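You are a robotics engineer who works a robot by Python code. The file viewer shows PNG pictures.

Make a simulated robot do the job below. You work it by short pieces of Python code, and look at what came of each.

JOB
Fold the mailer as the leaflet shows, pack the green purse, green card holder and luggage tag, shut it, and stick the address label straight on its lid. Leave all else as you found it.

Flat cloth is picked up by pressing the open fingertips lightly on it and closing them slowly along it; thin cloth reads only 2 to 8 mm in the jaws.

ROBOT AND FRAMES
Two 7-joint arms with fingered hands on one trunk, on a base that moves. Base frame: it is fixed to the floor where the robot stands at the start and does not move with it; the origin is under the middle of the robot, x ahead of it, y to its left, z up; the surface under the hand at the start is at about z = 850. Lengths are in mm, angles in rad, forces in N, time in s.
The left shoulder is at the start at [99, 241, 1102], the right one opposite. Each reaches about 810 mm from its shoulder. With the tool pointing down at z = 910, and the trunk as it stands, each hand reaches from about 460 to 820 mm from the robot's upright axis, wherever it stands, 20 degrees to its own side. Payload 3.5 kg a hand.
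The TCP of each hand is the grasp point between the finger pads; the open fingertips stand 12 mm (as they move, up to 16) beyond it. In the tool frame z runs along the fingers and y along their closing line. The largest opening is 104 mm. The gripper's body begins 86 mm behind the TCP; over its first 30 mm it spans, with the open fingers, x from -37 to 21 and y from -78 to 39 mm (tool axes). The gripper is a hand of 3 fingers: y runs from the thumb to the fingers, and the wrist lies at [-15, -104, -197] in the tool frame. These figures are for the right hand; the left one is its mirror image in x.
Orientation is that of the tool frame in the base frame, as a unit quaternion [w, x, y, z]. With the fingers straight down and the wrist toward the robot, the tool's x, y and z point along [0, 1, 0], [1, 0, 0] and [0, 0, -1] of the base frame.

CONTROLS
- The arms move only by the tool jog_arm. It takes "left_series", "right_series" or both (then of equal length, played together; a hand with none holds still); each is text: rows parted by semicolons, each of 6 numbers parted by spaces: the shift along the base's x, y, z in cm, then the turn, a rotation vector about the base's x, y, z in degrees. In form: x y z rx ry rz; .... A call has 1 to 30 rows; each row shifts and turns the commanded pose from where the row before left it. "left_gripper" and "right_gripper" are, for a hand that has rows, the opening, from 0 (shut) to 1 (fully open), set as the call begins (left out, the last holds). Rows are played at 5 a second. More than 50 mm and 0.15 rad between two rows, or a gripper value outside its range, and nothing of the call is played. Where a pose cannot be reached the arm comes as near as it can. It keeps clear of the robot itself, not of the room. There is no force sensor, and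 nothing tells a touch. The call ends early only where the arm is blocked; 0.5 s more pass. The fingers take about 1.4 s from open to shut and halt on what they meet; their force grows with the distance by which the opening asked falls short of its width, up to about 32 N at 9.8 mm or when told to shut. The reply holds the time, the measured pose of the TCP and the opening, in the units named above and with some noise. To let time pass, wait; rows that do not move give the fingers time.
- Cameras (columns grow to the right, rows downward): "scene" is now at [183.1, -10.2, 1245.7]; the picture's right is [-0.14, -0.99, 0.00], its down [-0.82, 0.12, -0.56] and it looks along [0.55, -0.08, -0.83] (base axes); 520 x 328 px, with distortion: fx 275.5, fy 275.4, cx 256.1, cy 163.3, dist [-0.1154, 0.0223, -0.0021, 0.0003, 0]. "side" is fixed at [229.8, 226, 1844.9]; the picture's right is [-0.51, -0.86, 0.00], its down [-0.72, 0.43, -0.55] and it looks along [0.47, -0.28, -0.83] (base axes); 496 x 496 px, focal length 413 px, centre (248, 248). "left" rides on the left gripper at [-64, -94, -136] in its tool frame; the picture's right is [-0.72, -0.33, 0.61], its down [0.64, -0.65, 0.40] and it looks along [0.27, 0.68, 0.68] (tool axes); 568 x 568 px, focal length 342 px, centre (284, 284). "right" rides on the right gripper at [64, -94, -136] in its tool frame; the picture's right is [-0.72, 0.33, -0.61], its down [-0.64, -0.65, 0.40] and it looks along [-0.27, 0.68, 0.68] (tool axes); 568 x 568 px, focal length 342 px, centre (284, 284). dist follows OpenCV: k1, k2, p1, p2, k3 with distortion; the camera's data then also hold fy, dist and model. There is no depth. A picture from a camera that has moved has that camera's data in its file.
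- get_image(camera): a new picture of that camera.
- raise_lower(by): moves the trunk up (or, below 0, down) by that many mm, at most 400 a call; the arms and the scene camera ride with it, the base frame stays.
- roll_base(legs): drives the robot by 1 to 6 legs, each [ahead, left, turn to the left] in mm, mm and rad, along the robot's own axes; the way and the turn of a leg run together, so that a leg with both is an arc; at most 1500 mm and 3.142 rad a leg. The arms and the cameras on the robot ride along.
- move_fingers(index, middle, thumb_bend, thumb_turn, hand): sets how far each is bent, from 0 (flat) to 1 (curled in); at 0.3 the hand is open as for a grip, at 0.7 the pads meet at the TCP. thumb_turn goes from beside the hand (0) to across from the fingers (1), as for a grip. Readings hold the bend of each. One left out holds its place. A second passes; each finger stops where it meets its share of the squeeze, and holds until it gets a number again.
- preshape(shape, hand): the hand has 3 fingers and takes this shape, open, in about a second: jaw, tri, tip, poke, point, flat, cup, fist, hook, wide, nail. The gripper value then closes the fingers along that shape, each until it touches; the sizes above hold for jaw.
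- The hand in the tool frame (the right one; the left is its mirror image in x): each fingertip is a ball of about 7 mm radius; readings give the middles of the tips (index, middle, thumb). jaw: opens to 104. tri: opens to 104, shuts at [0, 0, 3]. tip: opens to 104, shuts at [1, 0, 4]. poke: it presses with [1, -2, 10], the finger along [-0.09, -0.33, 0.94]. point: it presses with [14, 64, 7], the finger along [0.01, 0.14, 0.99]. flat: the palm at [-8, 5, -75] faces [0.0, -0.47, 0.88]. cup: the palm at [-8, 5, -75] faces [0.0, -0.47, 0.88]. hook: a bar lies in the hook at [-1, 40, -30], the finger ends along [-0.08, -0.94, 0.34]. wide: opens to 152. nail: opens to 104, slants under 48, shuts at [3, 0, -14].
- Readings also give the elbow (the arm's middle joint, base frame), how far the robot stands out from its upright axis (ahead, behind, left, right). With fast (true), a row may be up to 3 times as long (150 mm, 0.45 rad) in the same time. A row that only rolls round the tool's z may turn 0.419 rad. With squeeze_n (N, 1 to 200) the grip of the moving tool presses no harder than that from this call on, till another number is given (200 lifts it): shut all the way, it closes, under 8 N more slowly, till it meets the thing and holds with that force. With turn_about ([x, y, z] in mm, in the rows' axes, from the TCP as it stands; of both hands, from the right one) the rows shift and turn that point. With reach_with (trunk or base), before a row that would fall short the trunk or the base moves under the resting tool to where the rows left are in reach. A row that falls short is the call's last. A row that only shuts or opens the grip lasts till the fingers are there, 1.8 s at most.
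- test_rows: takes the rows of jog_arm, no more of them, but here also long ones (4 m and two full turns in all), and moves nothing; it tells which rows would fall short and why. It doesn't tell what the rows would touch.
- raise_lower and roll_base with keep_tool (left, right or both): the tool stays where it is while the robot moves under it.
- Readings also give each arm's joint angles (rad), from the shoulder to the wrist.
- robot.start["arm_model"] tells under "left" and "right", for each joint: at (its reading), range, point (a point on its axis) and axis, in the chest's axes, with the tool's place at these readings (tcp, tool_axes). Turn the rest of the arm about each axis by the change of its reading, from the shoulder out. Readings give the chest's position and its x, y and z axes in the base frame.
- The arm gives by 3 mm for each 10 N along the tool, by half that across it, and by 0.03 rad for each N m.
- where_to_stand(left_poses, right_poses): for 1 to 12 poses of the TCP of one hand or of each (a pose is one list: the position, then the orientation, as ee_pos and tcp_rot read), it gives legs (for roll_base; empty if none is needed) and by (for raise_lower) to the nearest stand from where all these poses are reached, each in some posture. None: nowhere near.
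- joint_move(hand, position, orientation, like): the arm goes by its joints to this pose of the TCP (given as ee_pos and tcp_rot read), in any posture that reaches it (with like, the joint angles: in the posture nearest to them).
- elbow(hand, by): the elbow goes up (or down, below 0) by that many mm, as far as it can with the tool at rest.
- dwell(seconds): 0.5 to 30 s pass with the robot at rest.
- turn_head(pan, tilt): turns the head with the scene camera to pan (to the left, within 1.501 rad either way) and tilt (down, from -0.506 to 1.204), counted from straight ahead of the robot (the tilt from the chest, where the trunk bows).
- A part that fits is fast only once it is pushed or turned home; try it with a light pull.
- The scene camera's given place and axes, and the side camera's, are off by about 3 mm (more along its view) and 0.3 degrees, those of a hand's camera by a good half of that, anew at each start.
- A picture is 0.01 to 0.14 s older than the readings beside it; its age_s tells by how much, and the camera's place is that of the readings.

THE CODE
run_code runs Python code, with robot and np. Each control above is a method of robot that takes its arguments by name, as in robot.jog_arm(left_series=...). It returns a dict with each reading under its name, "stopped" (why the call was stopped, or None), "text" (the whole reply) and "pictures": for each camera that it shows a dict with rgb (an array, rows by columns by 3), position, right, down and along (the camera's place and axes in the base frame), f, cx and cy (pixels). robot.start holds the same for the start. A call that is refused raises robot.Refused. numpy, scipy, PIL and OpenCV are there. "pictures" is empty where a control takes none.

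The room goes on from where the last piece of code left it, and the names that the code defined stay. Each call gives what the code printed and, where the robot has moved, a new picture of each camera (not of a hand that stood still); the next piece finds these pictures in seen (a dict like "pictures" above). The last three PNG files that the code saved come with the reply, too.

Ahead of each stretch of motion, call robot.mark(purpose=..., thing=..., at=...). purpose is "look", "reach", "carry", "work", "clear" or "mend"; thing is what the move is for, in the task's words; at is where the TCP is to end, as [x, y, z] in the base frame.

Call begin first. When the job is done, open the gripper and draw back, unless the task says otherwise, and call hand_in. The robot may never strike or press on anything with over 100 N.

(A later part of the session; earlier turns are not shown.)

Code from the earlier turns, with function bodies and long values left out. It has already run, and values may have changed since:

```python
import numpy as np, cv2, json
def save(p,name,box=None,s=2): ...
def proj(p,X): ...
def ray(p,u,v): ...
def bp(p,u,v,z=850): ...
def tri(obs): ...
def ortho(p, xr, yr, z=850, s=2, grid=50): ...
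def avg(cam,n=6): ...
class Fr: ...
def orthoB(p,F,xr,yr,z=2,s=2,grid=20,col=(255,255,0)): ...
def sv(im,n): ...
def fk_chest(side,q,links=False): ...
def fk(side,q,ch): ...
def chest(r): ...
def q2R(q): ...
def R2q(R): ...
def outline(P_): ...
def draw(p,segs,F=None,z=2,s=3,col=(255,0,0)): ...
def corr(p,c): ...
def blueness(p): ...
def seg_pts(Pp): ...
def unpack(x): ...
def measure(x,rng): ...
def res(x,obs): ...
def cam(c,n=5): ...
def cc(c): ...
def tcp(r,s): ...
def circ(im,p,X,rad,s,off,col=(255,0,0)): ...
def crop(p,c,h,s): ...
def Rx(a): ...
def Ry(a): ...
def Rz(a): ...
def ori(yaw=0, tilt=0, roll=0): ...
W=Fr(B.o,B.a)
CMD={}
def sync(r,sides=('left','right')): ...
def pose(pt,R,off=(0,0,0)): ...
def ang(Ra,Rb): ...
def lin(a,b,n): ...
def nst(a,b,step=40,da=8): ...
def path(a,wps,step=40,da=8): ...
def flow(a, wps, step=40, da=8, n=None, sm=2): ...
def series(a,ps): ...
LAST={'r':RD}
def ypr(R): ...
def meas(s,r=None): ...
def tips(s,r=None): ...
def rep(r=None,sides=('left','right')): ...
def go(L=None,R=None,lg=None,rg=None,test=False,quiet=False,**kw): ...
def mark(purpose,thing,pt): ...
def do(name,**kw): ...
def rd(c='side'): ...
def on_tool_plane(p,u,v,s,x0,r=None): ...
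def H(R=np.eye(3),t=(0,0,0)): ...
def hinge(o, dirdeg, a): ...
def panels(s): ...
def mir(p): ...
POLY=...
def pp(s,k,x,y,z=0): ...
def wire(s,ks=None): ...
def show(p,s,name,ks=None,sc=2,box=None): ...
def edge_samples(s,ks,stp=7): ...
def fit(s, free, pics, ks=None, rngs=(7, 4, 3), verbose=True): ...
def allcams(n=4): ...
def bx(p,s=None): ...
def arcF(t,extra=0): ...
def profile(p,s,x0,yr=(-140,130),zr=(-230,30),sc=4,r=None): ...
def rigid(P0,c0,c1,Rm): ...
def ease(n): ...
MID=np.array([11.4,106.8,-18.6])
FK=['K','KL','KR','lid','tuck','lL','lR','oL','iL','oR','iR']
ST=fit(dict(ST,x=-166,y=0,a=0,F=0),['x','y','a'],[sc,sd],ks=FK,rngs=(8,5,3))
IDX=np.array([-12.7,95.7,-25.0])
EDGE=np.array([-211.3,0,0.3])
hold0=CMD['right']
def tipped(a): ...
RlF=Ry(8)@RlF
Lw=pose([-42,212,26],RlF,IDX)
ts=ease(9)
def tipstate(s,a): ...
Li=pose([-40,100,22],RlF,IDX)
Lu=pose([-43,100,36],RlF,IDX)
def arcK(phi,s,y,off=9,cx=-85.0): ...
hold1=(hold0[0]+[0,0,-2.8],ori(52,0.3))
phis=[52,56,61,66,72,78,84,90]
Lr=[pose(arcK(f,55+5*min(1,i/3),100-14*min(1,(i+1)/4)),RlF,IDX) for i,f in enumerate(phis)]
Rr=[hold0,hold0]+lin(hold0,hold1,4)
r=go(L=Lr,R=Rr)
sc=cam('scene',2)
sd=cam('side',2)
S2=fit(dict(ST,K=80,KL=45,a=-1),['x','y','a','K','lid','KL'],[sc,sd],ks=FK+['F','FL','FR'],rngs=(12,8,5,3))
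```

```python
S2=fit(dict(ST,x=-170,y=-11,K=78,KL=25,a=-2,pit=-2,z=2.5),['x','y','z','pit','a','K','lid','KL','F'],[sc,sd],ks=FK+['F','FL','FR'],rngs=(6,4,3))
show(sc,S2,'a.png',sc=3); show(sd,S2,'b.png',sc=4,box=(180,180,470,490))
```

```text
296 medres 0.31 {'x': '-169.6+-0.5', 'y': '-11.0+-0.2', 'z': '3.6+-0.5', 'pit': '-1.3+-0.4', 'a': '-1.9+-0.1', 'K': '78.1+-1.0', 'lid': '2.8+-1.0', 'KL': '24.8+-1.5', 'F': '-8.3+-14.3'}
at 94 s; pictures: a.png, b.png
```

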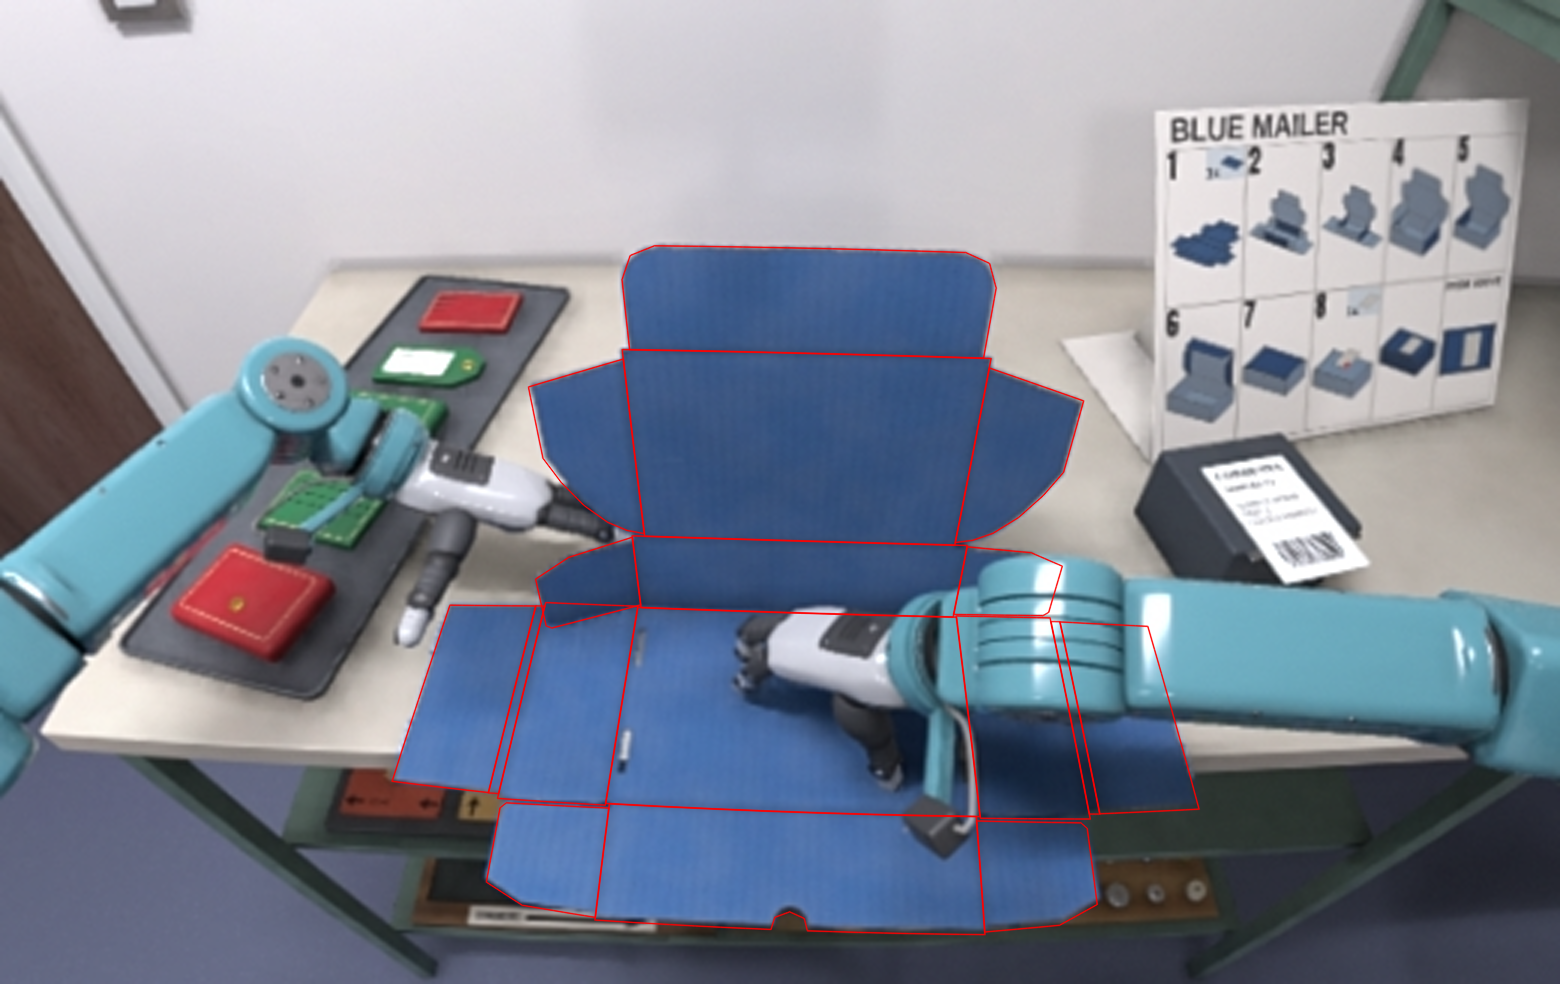

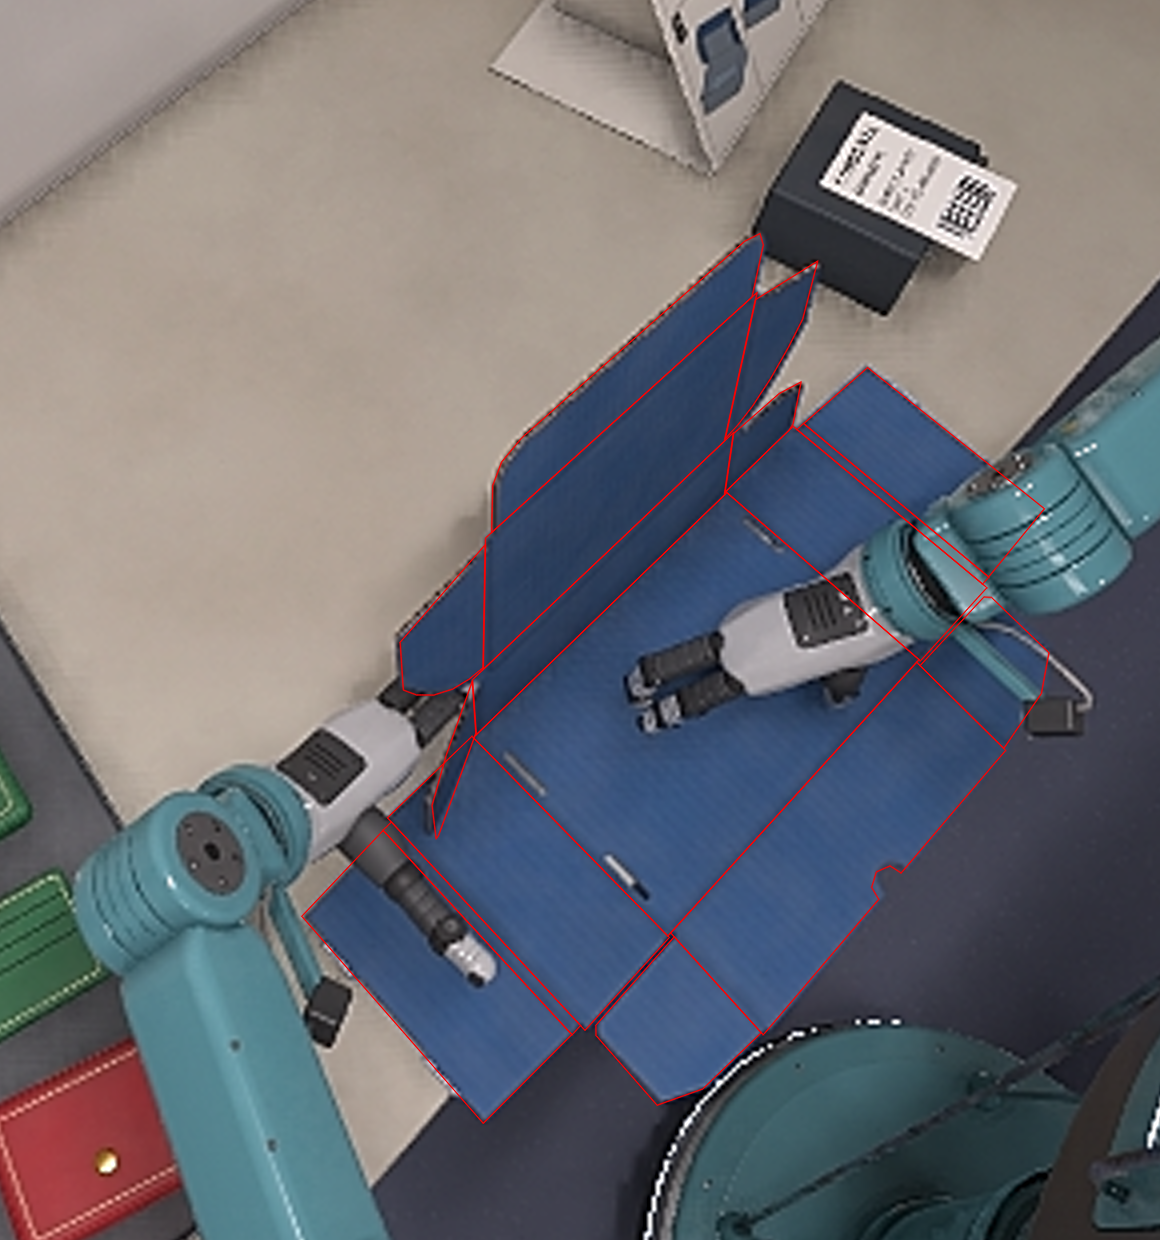

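```python
phis=[92,98,104,109,113,116]
Lr=[pose(arcK(f,61,83,cx=-89.4),RlF,IDX) for f in phis]
mark('work','mailer back wall',Lr[-1][0])
r=go(L=Lr)
sc=cam('scene',1); sd=cam('side',1)
best=None
S3=fit(dict(S2,K=110,lid=0,F=0,pit=0,z=1.2),['x','y','a','K','lid','KL'],[sc,sd],ks=FK+['F','FL','FR'],rngs=(10,6,4,3))
show(sc,S3,'a.png',sc=3); show(sd,S3,'b.png',sc=4,box=(180,180,470,490))
```

```text
left T [-110.7  173.4   18.9] ypr [-83.   11.1  -7.3] err [0.1 0.8 2.2] aerr [-0.3 -0.7  1. ] gap 167.5 bend [0.02, 0.0, 0.04, 0.04]
   tips [[-101.6, 84.9, 61.1], [-82.9, 75.8, 56.1], [-214.0, 221.1, 110.3]] q [0.897, 0.702, -0.864, 1.393, 1.766, -1.222, -1.061]
177 medres 0.4 {'x': '-177.9+-0.4', 'y': '-16.6+-0.3', 'a': '0.8+-0.1', 'K': '96.5+-0.5', 'lid': '18.0+-0.7', 'KL': '19.7+-1.2'}
at 97 s; pictures: scene, right, left, side, a.png, b.png
```

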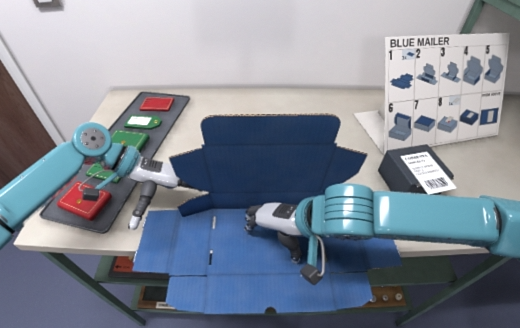

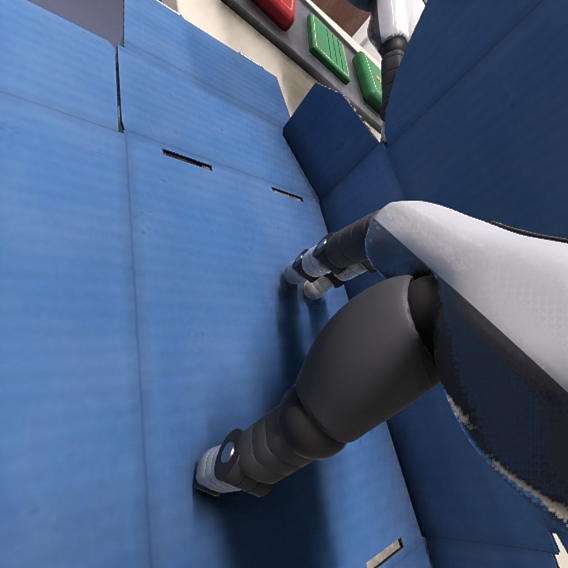

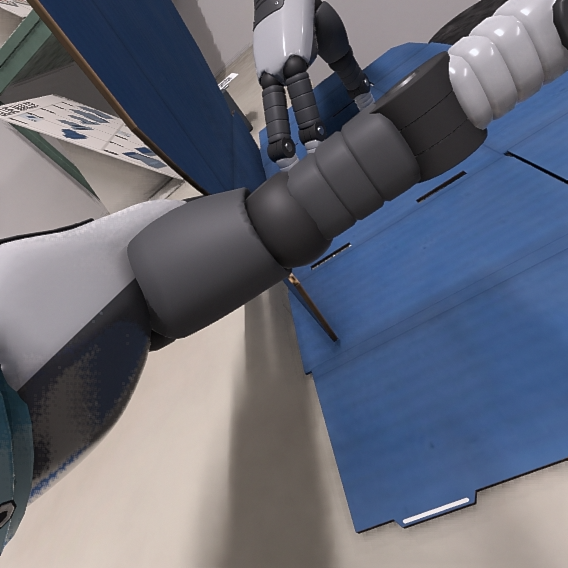

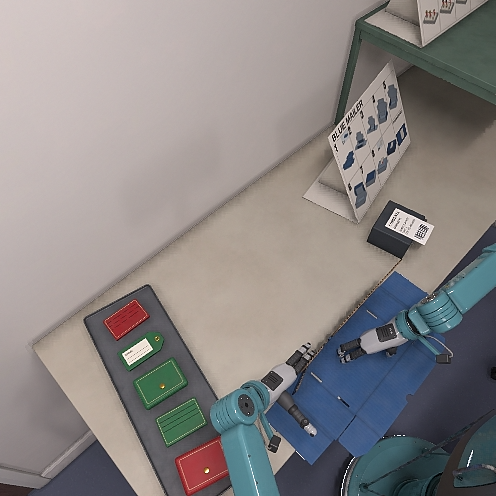

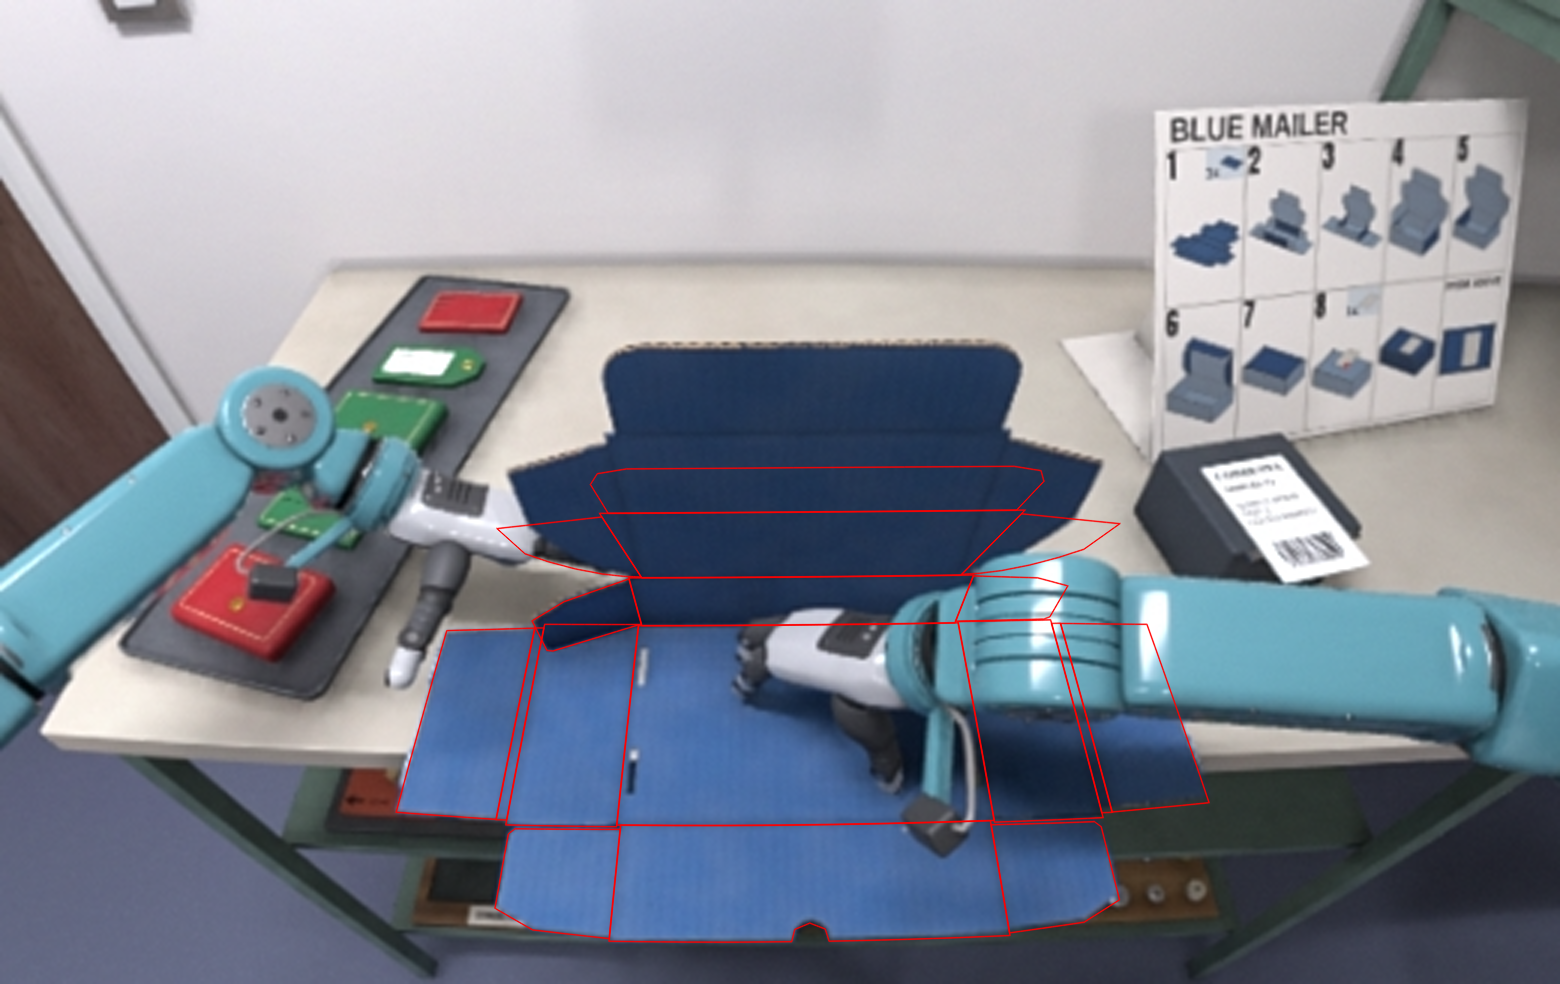

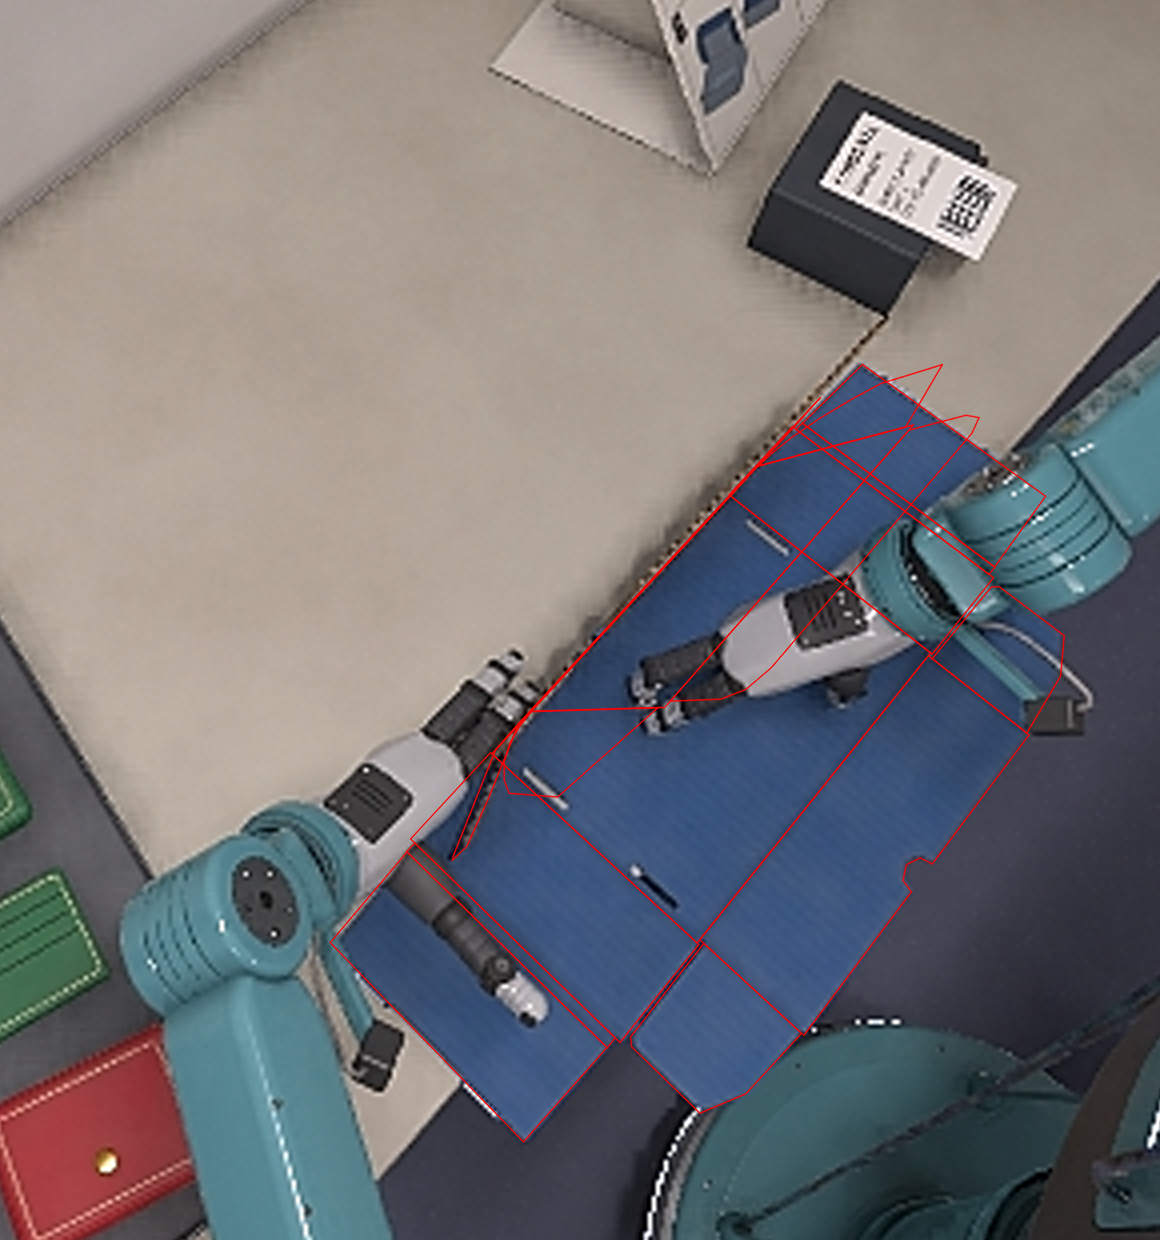

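```python
S3=fit(dict(S3,lid=0,K=97),['x','y','a','K','KL'],[sc,sd],ks=FK+['F','FL','FR'],rngs=(6,4,3))
RlG=Ry(5)@ori(-91,17)
Lr=flow(CMD['left'],[pose([-75,83,58],RlF,IDX),pose([-52,78,85],RlG,IDX),pose([-52,66,122],RlG,IDX)],step=14,sm=1)
mark('work','mailer back wall',Lr[-1][0])
r=go(L=Lr); rep(r,['right'])
sc=cam('scene',2); sd=cam('side',2)
S4=fit(dict(S3,K=82),['x','y','a','K','KL'],[sc,sd],ks=FK+['F','FL','FR'],rngs=(12,8,5,3))
show(sc,S4,'a.png',sc=3); show(sd,S4,'b.png',sc=4,box=(180,180,470,490))
```

```text
298 medres 0.35 {'x': '-178.7+-0.3', 'y': '-16.4+-0.2', 'a': '1.0+-0.1', 'K': '96.5+-0.1', 'KL': '18.7+-1.3'}
left T [-45.2 151.5  71. ] ypr [-90.9  17.6  -4.2] err [-2.8  1.5  1.9] aerr [-0.5 -0.8  0.1] gap 165.5 bend [0.0, 0.0, 0.04, 0.04]
   tips [[-53.8, 68.1, 124.0], [-32.2, 56.1, 120.1], [-146.2, 221.6, 149.8]] q [1.131, 0.485, -0.857, 0.965, 1.869, -1.414, -1.326]
right T [-192.3  -23.7   14. ] ypr [52.1  1.5 -0. ] err [-0.9  2.5  7.3] aerr [ 1.  -0.8  0.1] gap 92.0 bend [0.3, 0.3, 0.38, 0.97]
   tips [[-160.7, 26.4, 12.5], [-147.5, 15.9, 11.1], [-227.4, -67.4, 11.7]] q [1.148, 0.634, -1.524, 2.068, 0.67, -0.97, 0.653]
153 medres 0.32 {'x': '-178.5+-0.4', 'y': '-16.8+-0.3', 'a': '1.7+-0.1', 'K': '83.3+-0.2', 'KL': '-0.9+-1.3'}
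at 104 s; pictures: scene, left, side, a.png, b.png
```

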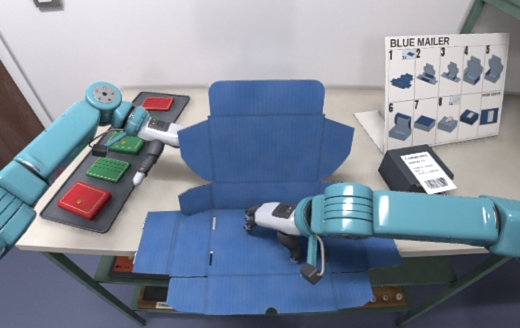

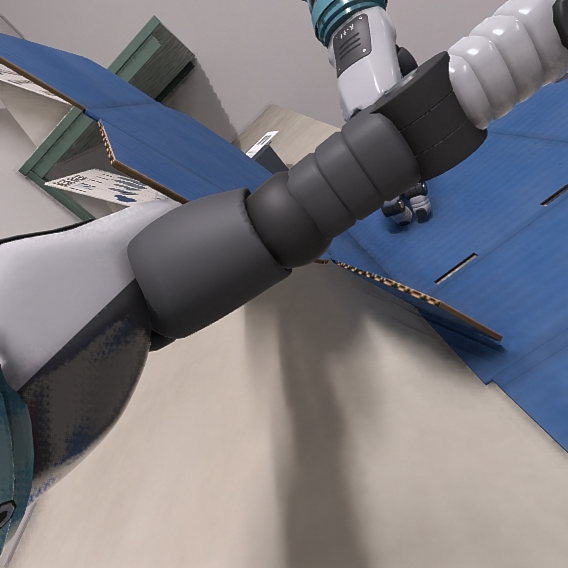

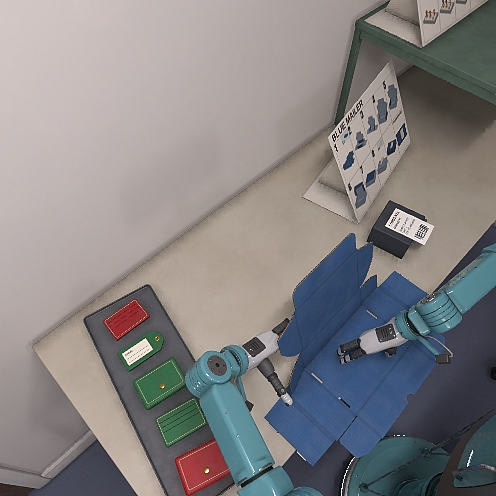

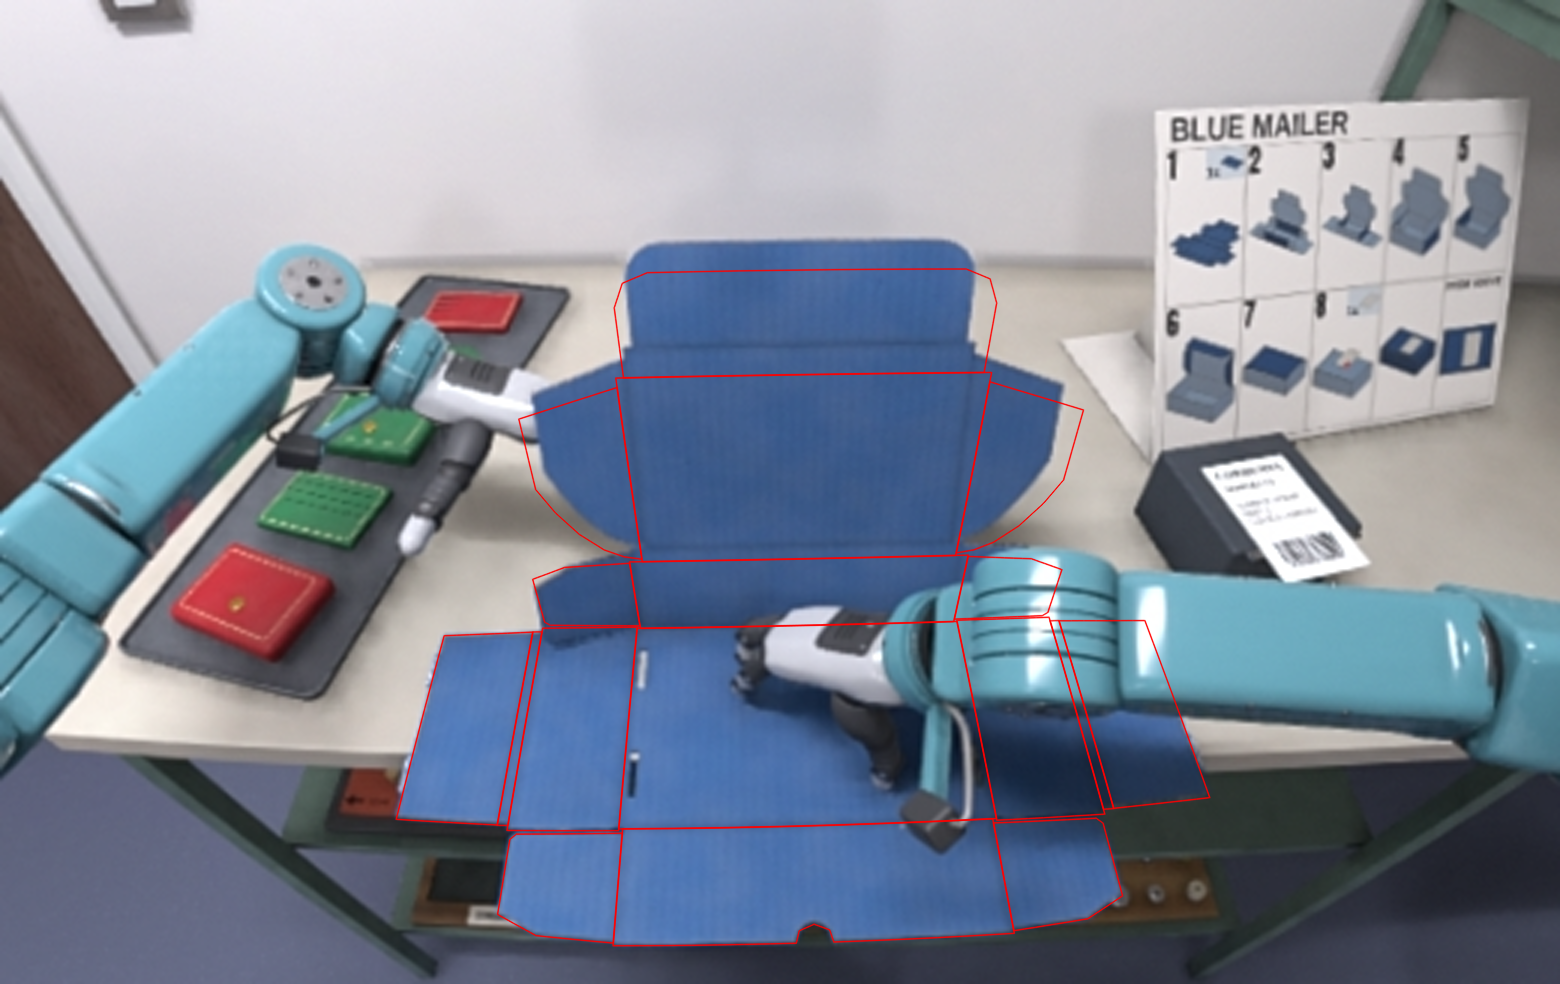

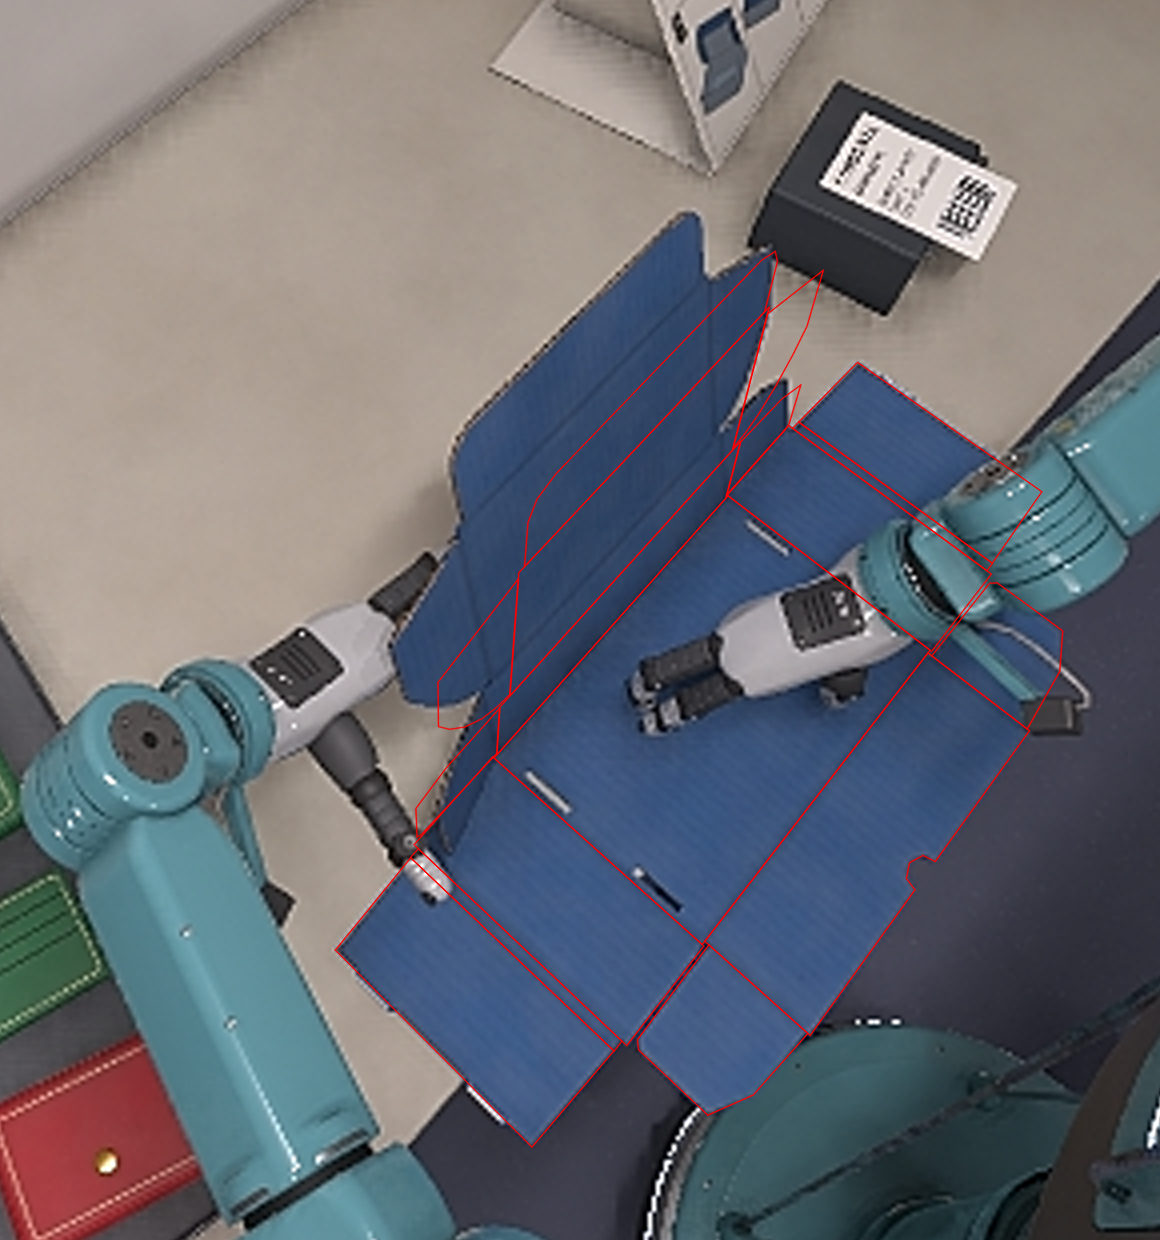

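```python
def masks(p):
    im=p['rgb'].astype(float); R_,G_,B_=im[...,0],im[...,1],im[...,2]
    blue=(B_>R_*1.35+4)&(B_>G_*1.15+2)&(G_>R_*1.08)&(G_<R_*0.45+B_*0.62)
    table=(R_>110)&(R_>=B_+3)&(abs(R_-G_)<22)&(R_-B_<45)
    return blue,table
def render(p,s,ks=None):
    M=panels(s); m=np.zeros(p['rgb'].shape[:2],np.uint8)
    for k in (ks or POLY):
        V=np.array([[x,y,0,1.] for x,y in POLY[k]])@M[k].T; X=W.w(V[:,:3])
        if ((X-p['position'])@p['along']).min()<15: continue
        uv=proj(p,X)-0.5
        cv2.fillPoly(m,[np.int32(np.clip(uv,-3000,3000)*16)],1,cv2.LINE_8,4)
    return m>0
def coarse(s,rng,pics,it=2,verbose=True):
    s=dict(s); mk=[masks(p) for p in pics]
    def cost(s):
        c=0
        for p,(b,t) in zip(pics,mk):
            m=render(p,s); c+=(m&t).sum()-(m&b).sum()
        return c
    for i in range(it):
        for k,(lo,hi,st) in rng.items():
            vs=np.arange(lo,hi+1e-6,st); cs=np.array([cost(dict(s,**{k:v})) for v in vs])+0.05*np.abs(vs-s[k])
            s[k]=float(vs[np.argmin(cs)])
    if verbose: print('coarse',{k:s[k] for k in rng})
    return s
S4=coarse(dict(S4,KL=20),{'K':(50,110,1),'KL':(0,60,2)},[sc,sd])
S4=fit(S4,['x','y','a','K','KL','lid','lL'],[sc,sd],rngs=(5,3,3))
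show(sc,S4,'a.png',sc=3); show(sd,S4,'b.png',sc=4,box=(180,180,470,490))
```

```text
coarse {'K': 73.0, 'KL': 18.0}
307 medres 0.28 {'x': '-179.2+-0.3', 'y': '-16.6+-0.2', 'a': '1.6+-0.1', 'K': '70.9+-0.6', 'KL': '17.3+-1.0', 'lid': '2.5+-0.7', 'lL': '2.3+-0.9'}
at 104 s; pictures: a.png, b.png
```

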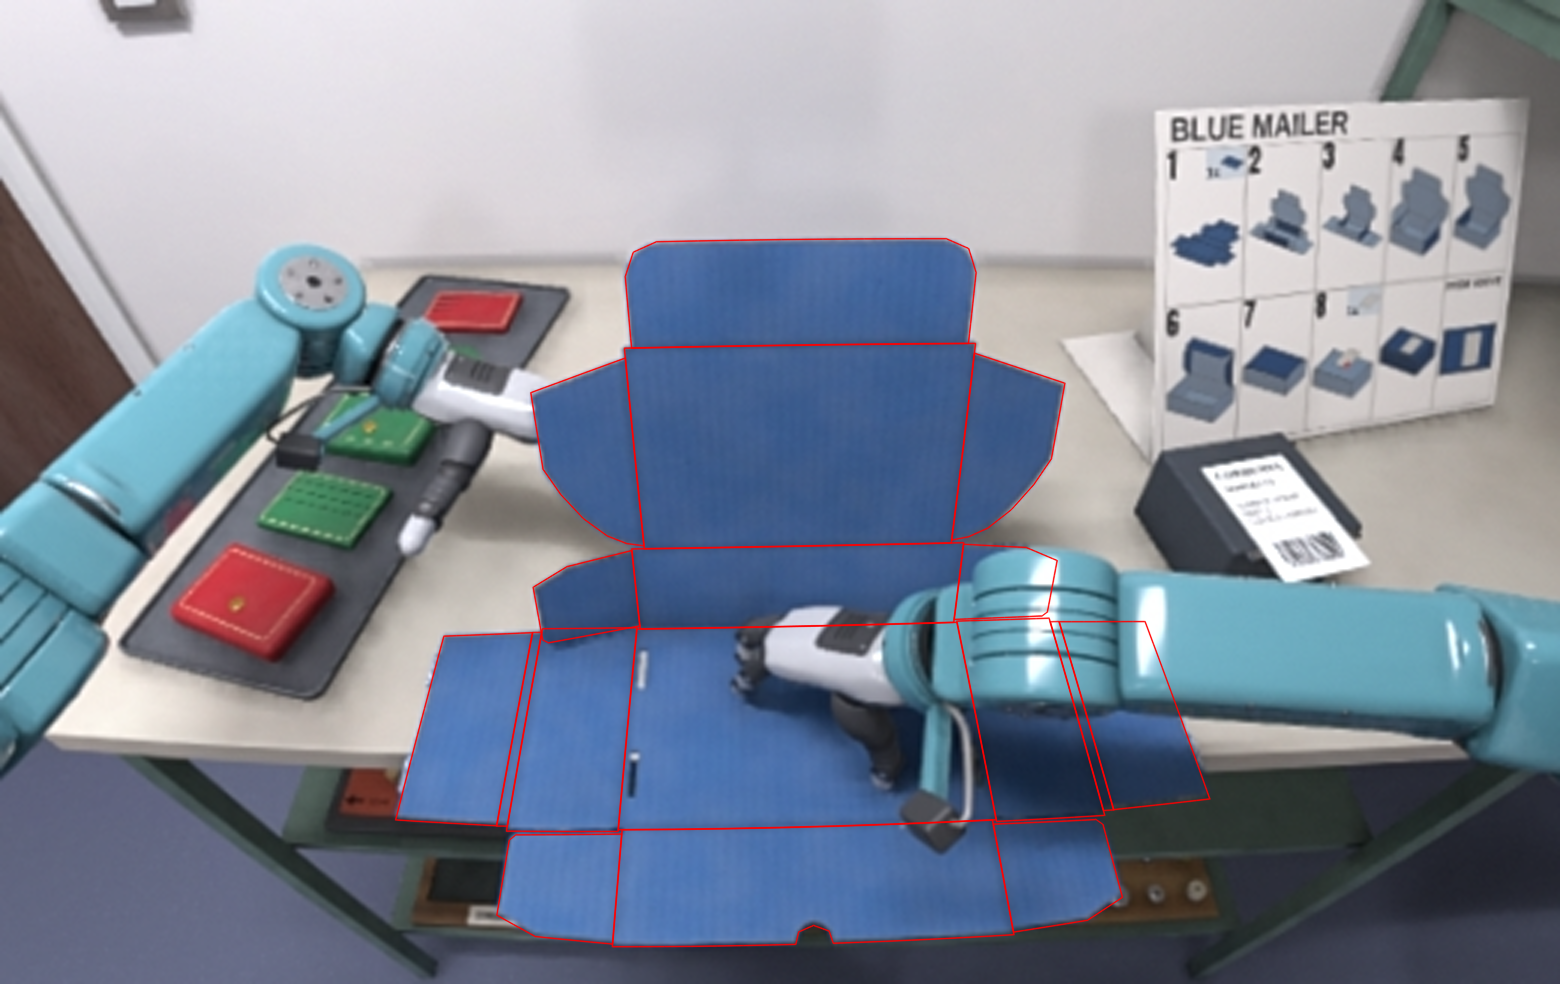

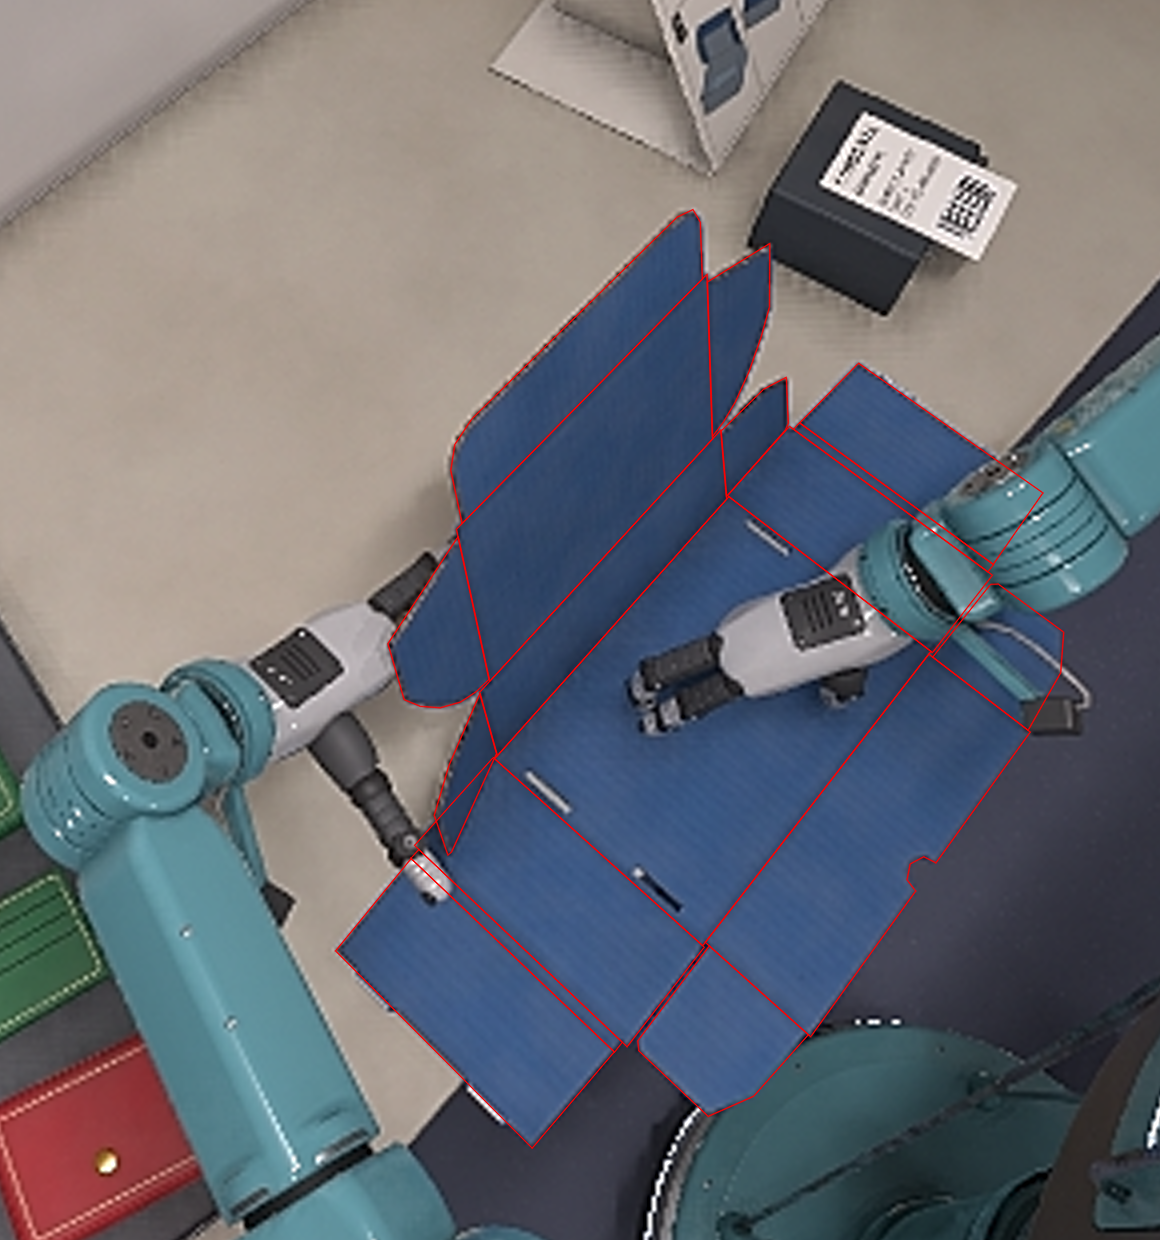

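```python
ST=dict(S4,lid=1,lL=0)
def finger_chain(mcp,tip,Ls):
    mcp=np.array(mcp,float); tip=np.array(tip,float); d=np.hypot(*(tip-mcp)[1:]); best=None
    for b in np.radians(np.arange(0,115,1.0)):
        a=np.array([0,b,1.7*b]); P_=np.cumsum(np.c_[-np.sin(a),np.cos(a)]*np.array(Ls)[:,None],0)
        e=abs(np.linalg.norm(P_[-1])-d)
        if best is None or e<best[0]: best=(e,P_)
    P_=best[1]; z=(P_[:,0]+1j*P_[:,1]); z=z*((tip[1]-mcp[1])+1j*(tip[2]-mcp[2]))/z[-1]
    f=np.cumsum(Ls)/sum(Ls)
    return [mcp]+[np.array([mcp[0]+(tip[0]-mcp[0])*f[i],mcp[1]+z[i].real,mcp[2]+z[i].imag]) for i in range(3)]
def hand_model(side,ft):
    sg=1 if side=='right' else -1; ft=np.array(ft,float)*[sg,1,1]; S_=[]
    def cap(a,b,r0,r1,n):
        a=np.array(a,float);b=np.array(b,float); k=max(2,int(np.linalg.norm(b-a)/5))
        for t in np.linspace(0,1,k): S_.append((*(a+(b-a)*t),r0+(r1-r0)*t,n))
    for i,(m,Ls) in enumerate((([9,29,-80],[48,24,15.5]),([-11,30,-81],[52,27,18]))):
        ch=finger_chain(m,ft[i],Ls)
        cap(ch[0],ch[1],9,8.5,i); cap(ch[1],ch[2],8.5,7.5,i); cap(ch[2],ch[3],7.5,7,i+10)
    b=np.array([6,-24,-92.]); d=ft[2]-b; L_=np.linalg.norm(d); u=d/L_
    bul=np.array([0.45,-0.9,-0.1]) if ft[2][0]<25 else np.array([0.5,-0.6,-0.6]); bul=bul-u*(bul@u); bul/=np.linalg.norm(bul)
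    h=np.sqrt(max(0,104**2-L_**2))*0.42
    j1=b+d*0.38+bul*h*0.9; j2=b+d*0.78+bul*h*0.85
    cap(b,j1,15,12,2); cap(j1,j2,10,9,2); cap(j2,ft[2],8,7.5,12)
    for x in(-14,-2,9): cap([x,24,-86],[x-6,-45,-128],13,20,3)
    cap([-15,-62,-142],[-15,-90,-178],38,40,4); cap([-15,-104,-197],[-15,-104,-197.1],56,56,4)
    cap([69,-104,-147],[69,-104,-147.1],24,24,5); cap([15,-70,-145],[69,-104,-147],7,7,5)
    S_=np.array(S_); S_[:,0]*=sg; return S_
NM={0:'index',1:'middle',2:'thumb',10:'idxtip',11:'midtip',12:'thtip',3:'palm',4:'wrist',5:'cam'}
def poly_dist(P_,poly):
    V=np.array(poly,float); A=V; Bv=np.roll(V,-1,0); q=P_[:,None,:2]
    e=Bv-A; t=np.clip(((q-A)*e).sum(-1)/(e*e).sum(-1),0,1); d2=((q-A-t[...,None]*e)**2).sum(-1).min(1)
    x,y=P_[:,0:1],P_[:,1:2]
    ins=(((A[:,1]>y)!=(Bv[:,1]>y))&(x<(Bv[:,0]-A[:,0])*(y-A[:,1])/(Bv[:,1]-A[:,1]+1e-12)+A[:,0])).sum(1)%2==1
    return np.sqrt(np.where(ins,0,d2)+P_[:,2]**2)
def box_dist(P_,c,half,a):
    q=np.abs((P_-np.array(c))@Rz(a))-np.array(half); return np.linalg.norm(np.maximum(q,0),axis=1)+np.minimum(q.max(1),0)
OBST={'table':([100,-400,-11],[311.3,945,11],0),'disp':([-38,-372,42],[62,56,42],12),'label':([-110,-395,68],[30,40,10],12),'tray':([105,372,4],[268,95,4],-11),'goods':([90,385,15],[245,60,15],-11),'leaflet':([200,-530,130],[95,215,130],12)}
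def clear(side,P_,ft,s,skip=(),thr=12,other=None,ret=False):
    Hm=hand_model(side,ft); X=P_[0]+Hm[:,:3]@P_[1].T; rr=Hm[:,3]; ids=Hm[:,4].astype(int); out={}
    def add(k,d):
        for i in set(ids):
            v=d[ids==i].min()
            if v<thr and (k,NM[i]) not in skip: out[(k,NM[i])]=round(float(v),1)
    if s is not None:
        M=panels(s)
        for k in POLY: add(k,poly_dist((X-M[k][:3,3])@M[k][:3,:3],POLY[k])-rr-1)
    for k,v in OBST.items(): add(k,box_dist(X,*v)-rr)
    if other is not None:
        o=hand_model('left' if side=='right' else 'right',other[1]); Y=other[0][0]+o[:,:3]@other[0][1].T
        add('otherhand',(np.linalg.norm(X[:,None]-Y[None],axis=2)-rr[:,None]-o[None,:,3]).min(1))
    return out
def fmt(o): return ' '.join(f'{a}/{b}:{v}' for (a,b),v in sorted(o.items(),key=lambda t:t[1]))
POINT=[[14,63,0],[-9,-4,-45],[5,-10,-35]]; PT=np.array(POINT[0],float)
for yaw,tx,ty,s in((20,-165,45,dict(ST,K=124,lid=6)),(40,-165,45,dict(ST,K=124,lid=6)),(70,-165,45,dict(ST,K=90,F=120)),(75,-175,45,dict(ST,K=90,F=120)),(80,-175,60,dict(ST,K=90,F=120)),(90,-190,45,dict(ST,K=90,F=120))):
    print(yaw,tx,fmt(clear('right',pose([tx,ty,9.5],ori(yaw,8),PT),POINT,s)))
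print(fmt(clear('left',CMD['left'],LAST['r']['left_fingertips'],ST)))
```

```text
20 -165 base/idxtip:0.3 table/idxtip:2.5
40 -165 tuck/wrist:-16.9 base/idxtip:0.3 lid/palm:0.4 lid/wrist:1.2 table/idxtip:2.5 lid/middle:4.5
70 -165 F/thumb:-3.4 base/idxtip:0.3 table/idxtip:2.5
75 -175 F/thumb:-3.8 base/idxtip:0.3 table/idxtip:2.5
80 -175 base/idxtip:0.3 table/idxtip:2.5 F/thumb:5.4
90 -190 base/idxtip:0.3 table/idxtip:2.5 lR/wrist:3.3 lid/wrist:7.2 F/thumb:9.9
lL/palm:-3.9 lL/index:1.0 lid/index:1.6 lid/idxtip:3.3
at 104 s; pictures: none, as the robot has not moved
```

```python
RlG=Ry(5)@ori(-90,15)
Lb=pose([-38,72,88],RlG,IDX)
RrP=ori(15,8)
mark('reach','mailer base',pose([-163,45,9],RrP,PT)[0])
Lr=path(CMD['left'],[Lb],step=14)
Rr=[CMD['right']]*len(Lr)
up=flow(CMD['right'],[(CMD['right'][0]+[0,0,22],ori(50,0)),pose([-165,40,42],RrP,PT)],step=14,da=7,sm=1)
r=go(L=Lr,R=Rr+up)
r=do('preshape',shape='point',hand='right'); print(r['right_fingertips'],r['right_bend'])
sc=cam('scene',2); sd=cam('side',2)
S4=coarse(ST,{'K':(50,110,1),'KL':(0,60,2)},[sc,sd])
ST=fit(S4,['x','y','a','K','KL'],[sc,sd],rngs=(5,3,3))
show(sc,ST,'a.png',sc=3); rep()
```

```text
left T [-32.  157.6  38.5] ypr [-90.   15.7  -4.2] err [-2.4 -0.3  0.3] aerr [-0.7 -0.8  0.1] gap 165.4 bend [0.0, 0.0, 0.04, 0.04]
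   tips [[-39.8, 72.5, 90.1], [-17.6, 60.8, 84.4], [-133.9, 223.6, 119.5]] q [1.148, 0.417, -0.869, 0.782, 1.834, -1.419, -1.433]
right T [-223.    10.7   33.8] ypr [14.7  7.9  0.3] err [-1.3  0.3  0.6] aerr [ 0.3  0.1 -0.3] gap 96.7 bend [0.3, 0.3, 0.33, 0.97]
   tips [[-167.6, 31.3, 38.9], [-163.3, 15.0, 37.4], [-279.5, -4.8, 23.3]] q [0.944, 0.349, -1.501, 2.218, 0.093, -1.689, 1.353]
[[13.4, 65.8, -0.9], [-9.0, -7.8, -53.6], [19.4, 32.9, -26.7]] [0.26, 0.98, 1.0, 0.63]
coarse {'K': 57.0, 'KL': 44.0}
333 medres 0.24 {'x': '-193.5+-0.2', 'y': '-19.4+-0.2', 'a': '8.0+-0.1', 'K': '52.9+-0.1', 'KL': '16.1+-0.8'}
left T [-32.  157.5  38.4] ypr [-90.   15.7  -4.4] err [-2.4 -0.4  0.2] aerr [-0.7 -0.6  0.1] gap 165.4 bend [0.0, 0.0, 0.04, 0.04]
   tips [[-39.8, 72.4, 90.0], [-17.6, 60.7, 84.3], [-133.8, 223.5, 119.6]] q [1.148, 0.417, -0.869, 0.782, 1.834, -1.419, -1.433]
right T [-223.1   10.7   33.5] ypr [14.8  7.8  0.4] err [-1.4  0.4  0.3] aerr [ 0.3  0.3 -0.2] gap 0.2 bend [0.26, 0.98, 1.0, 0.63]
   tips [[-163.6, 40.2, 43.4], [-235.2, -2.1, 85.5], [-200.0, 36.7, 64.5]] q [0.944, 0.349, -1.501, 2.218, 0.094, -1.689, 1.351]
at 109 s; pictures: scene, right, left, side, a.png
```

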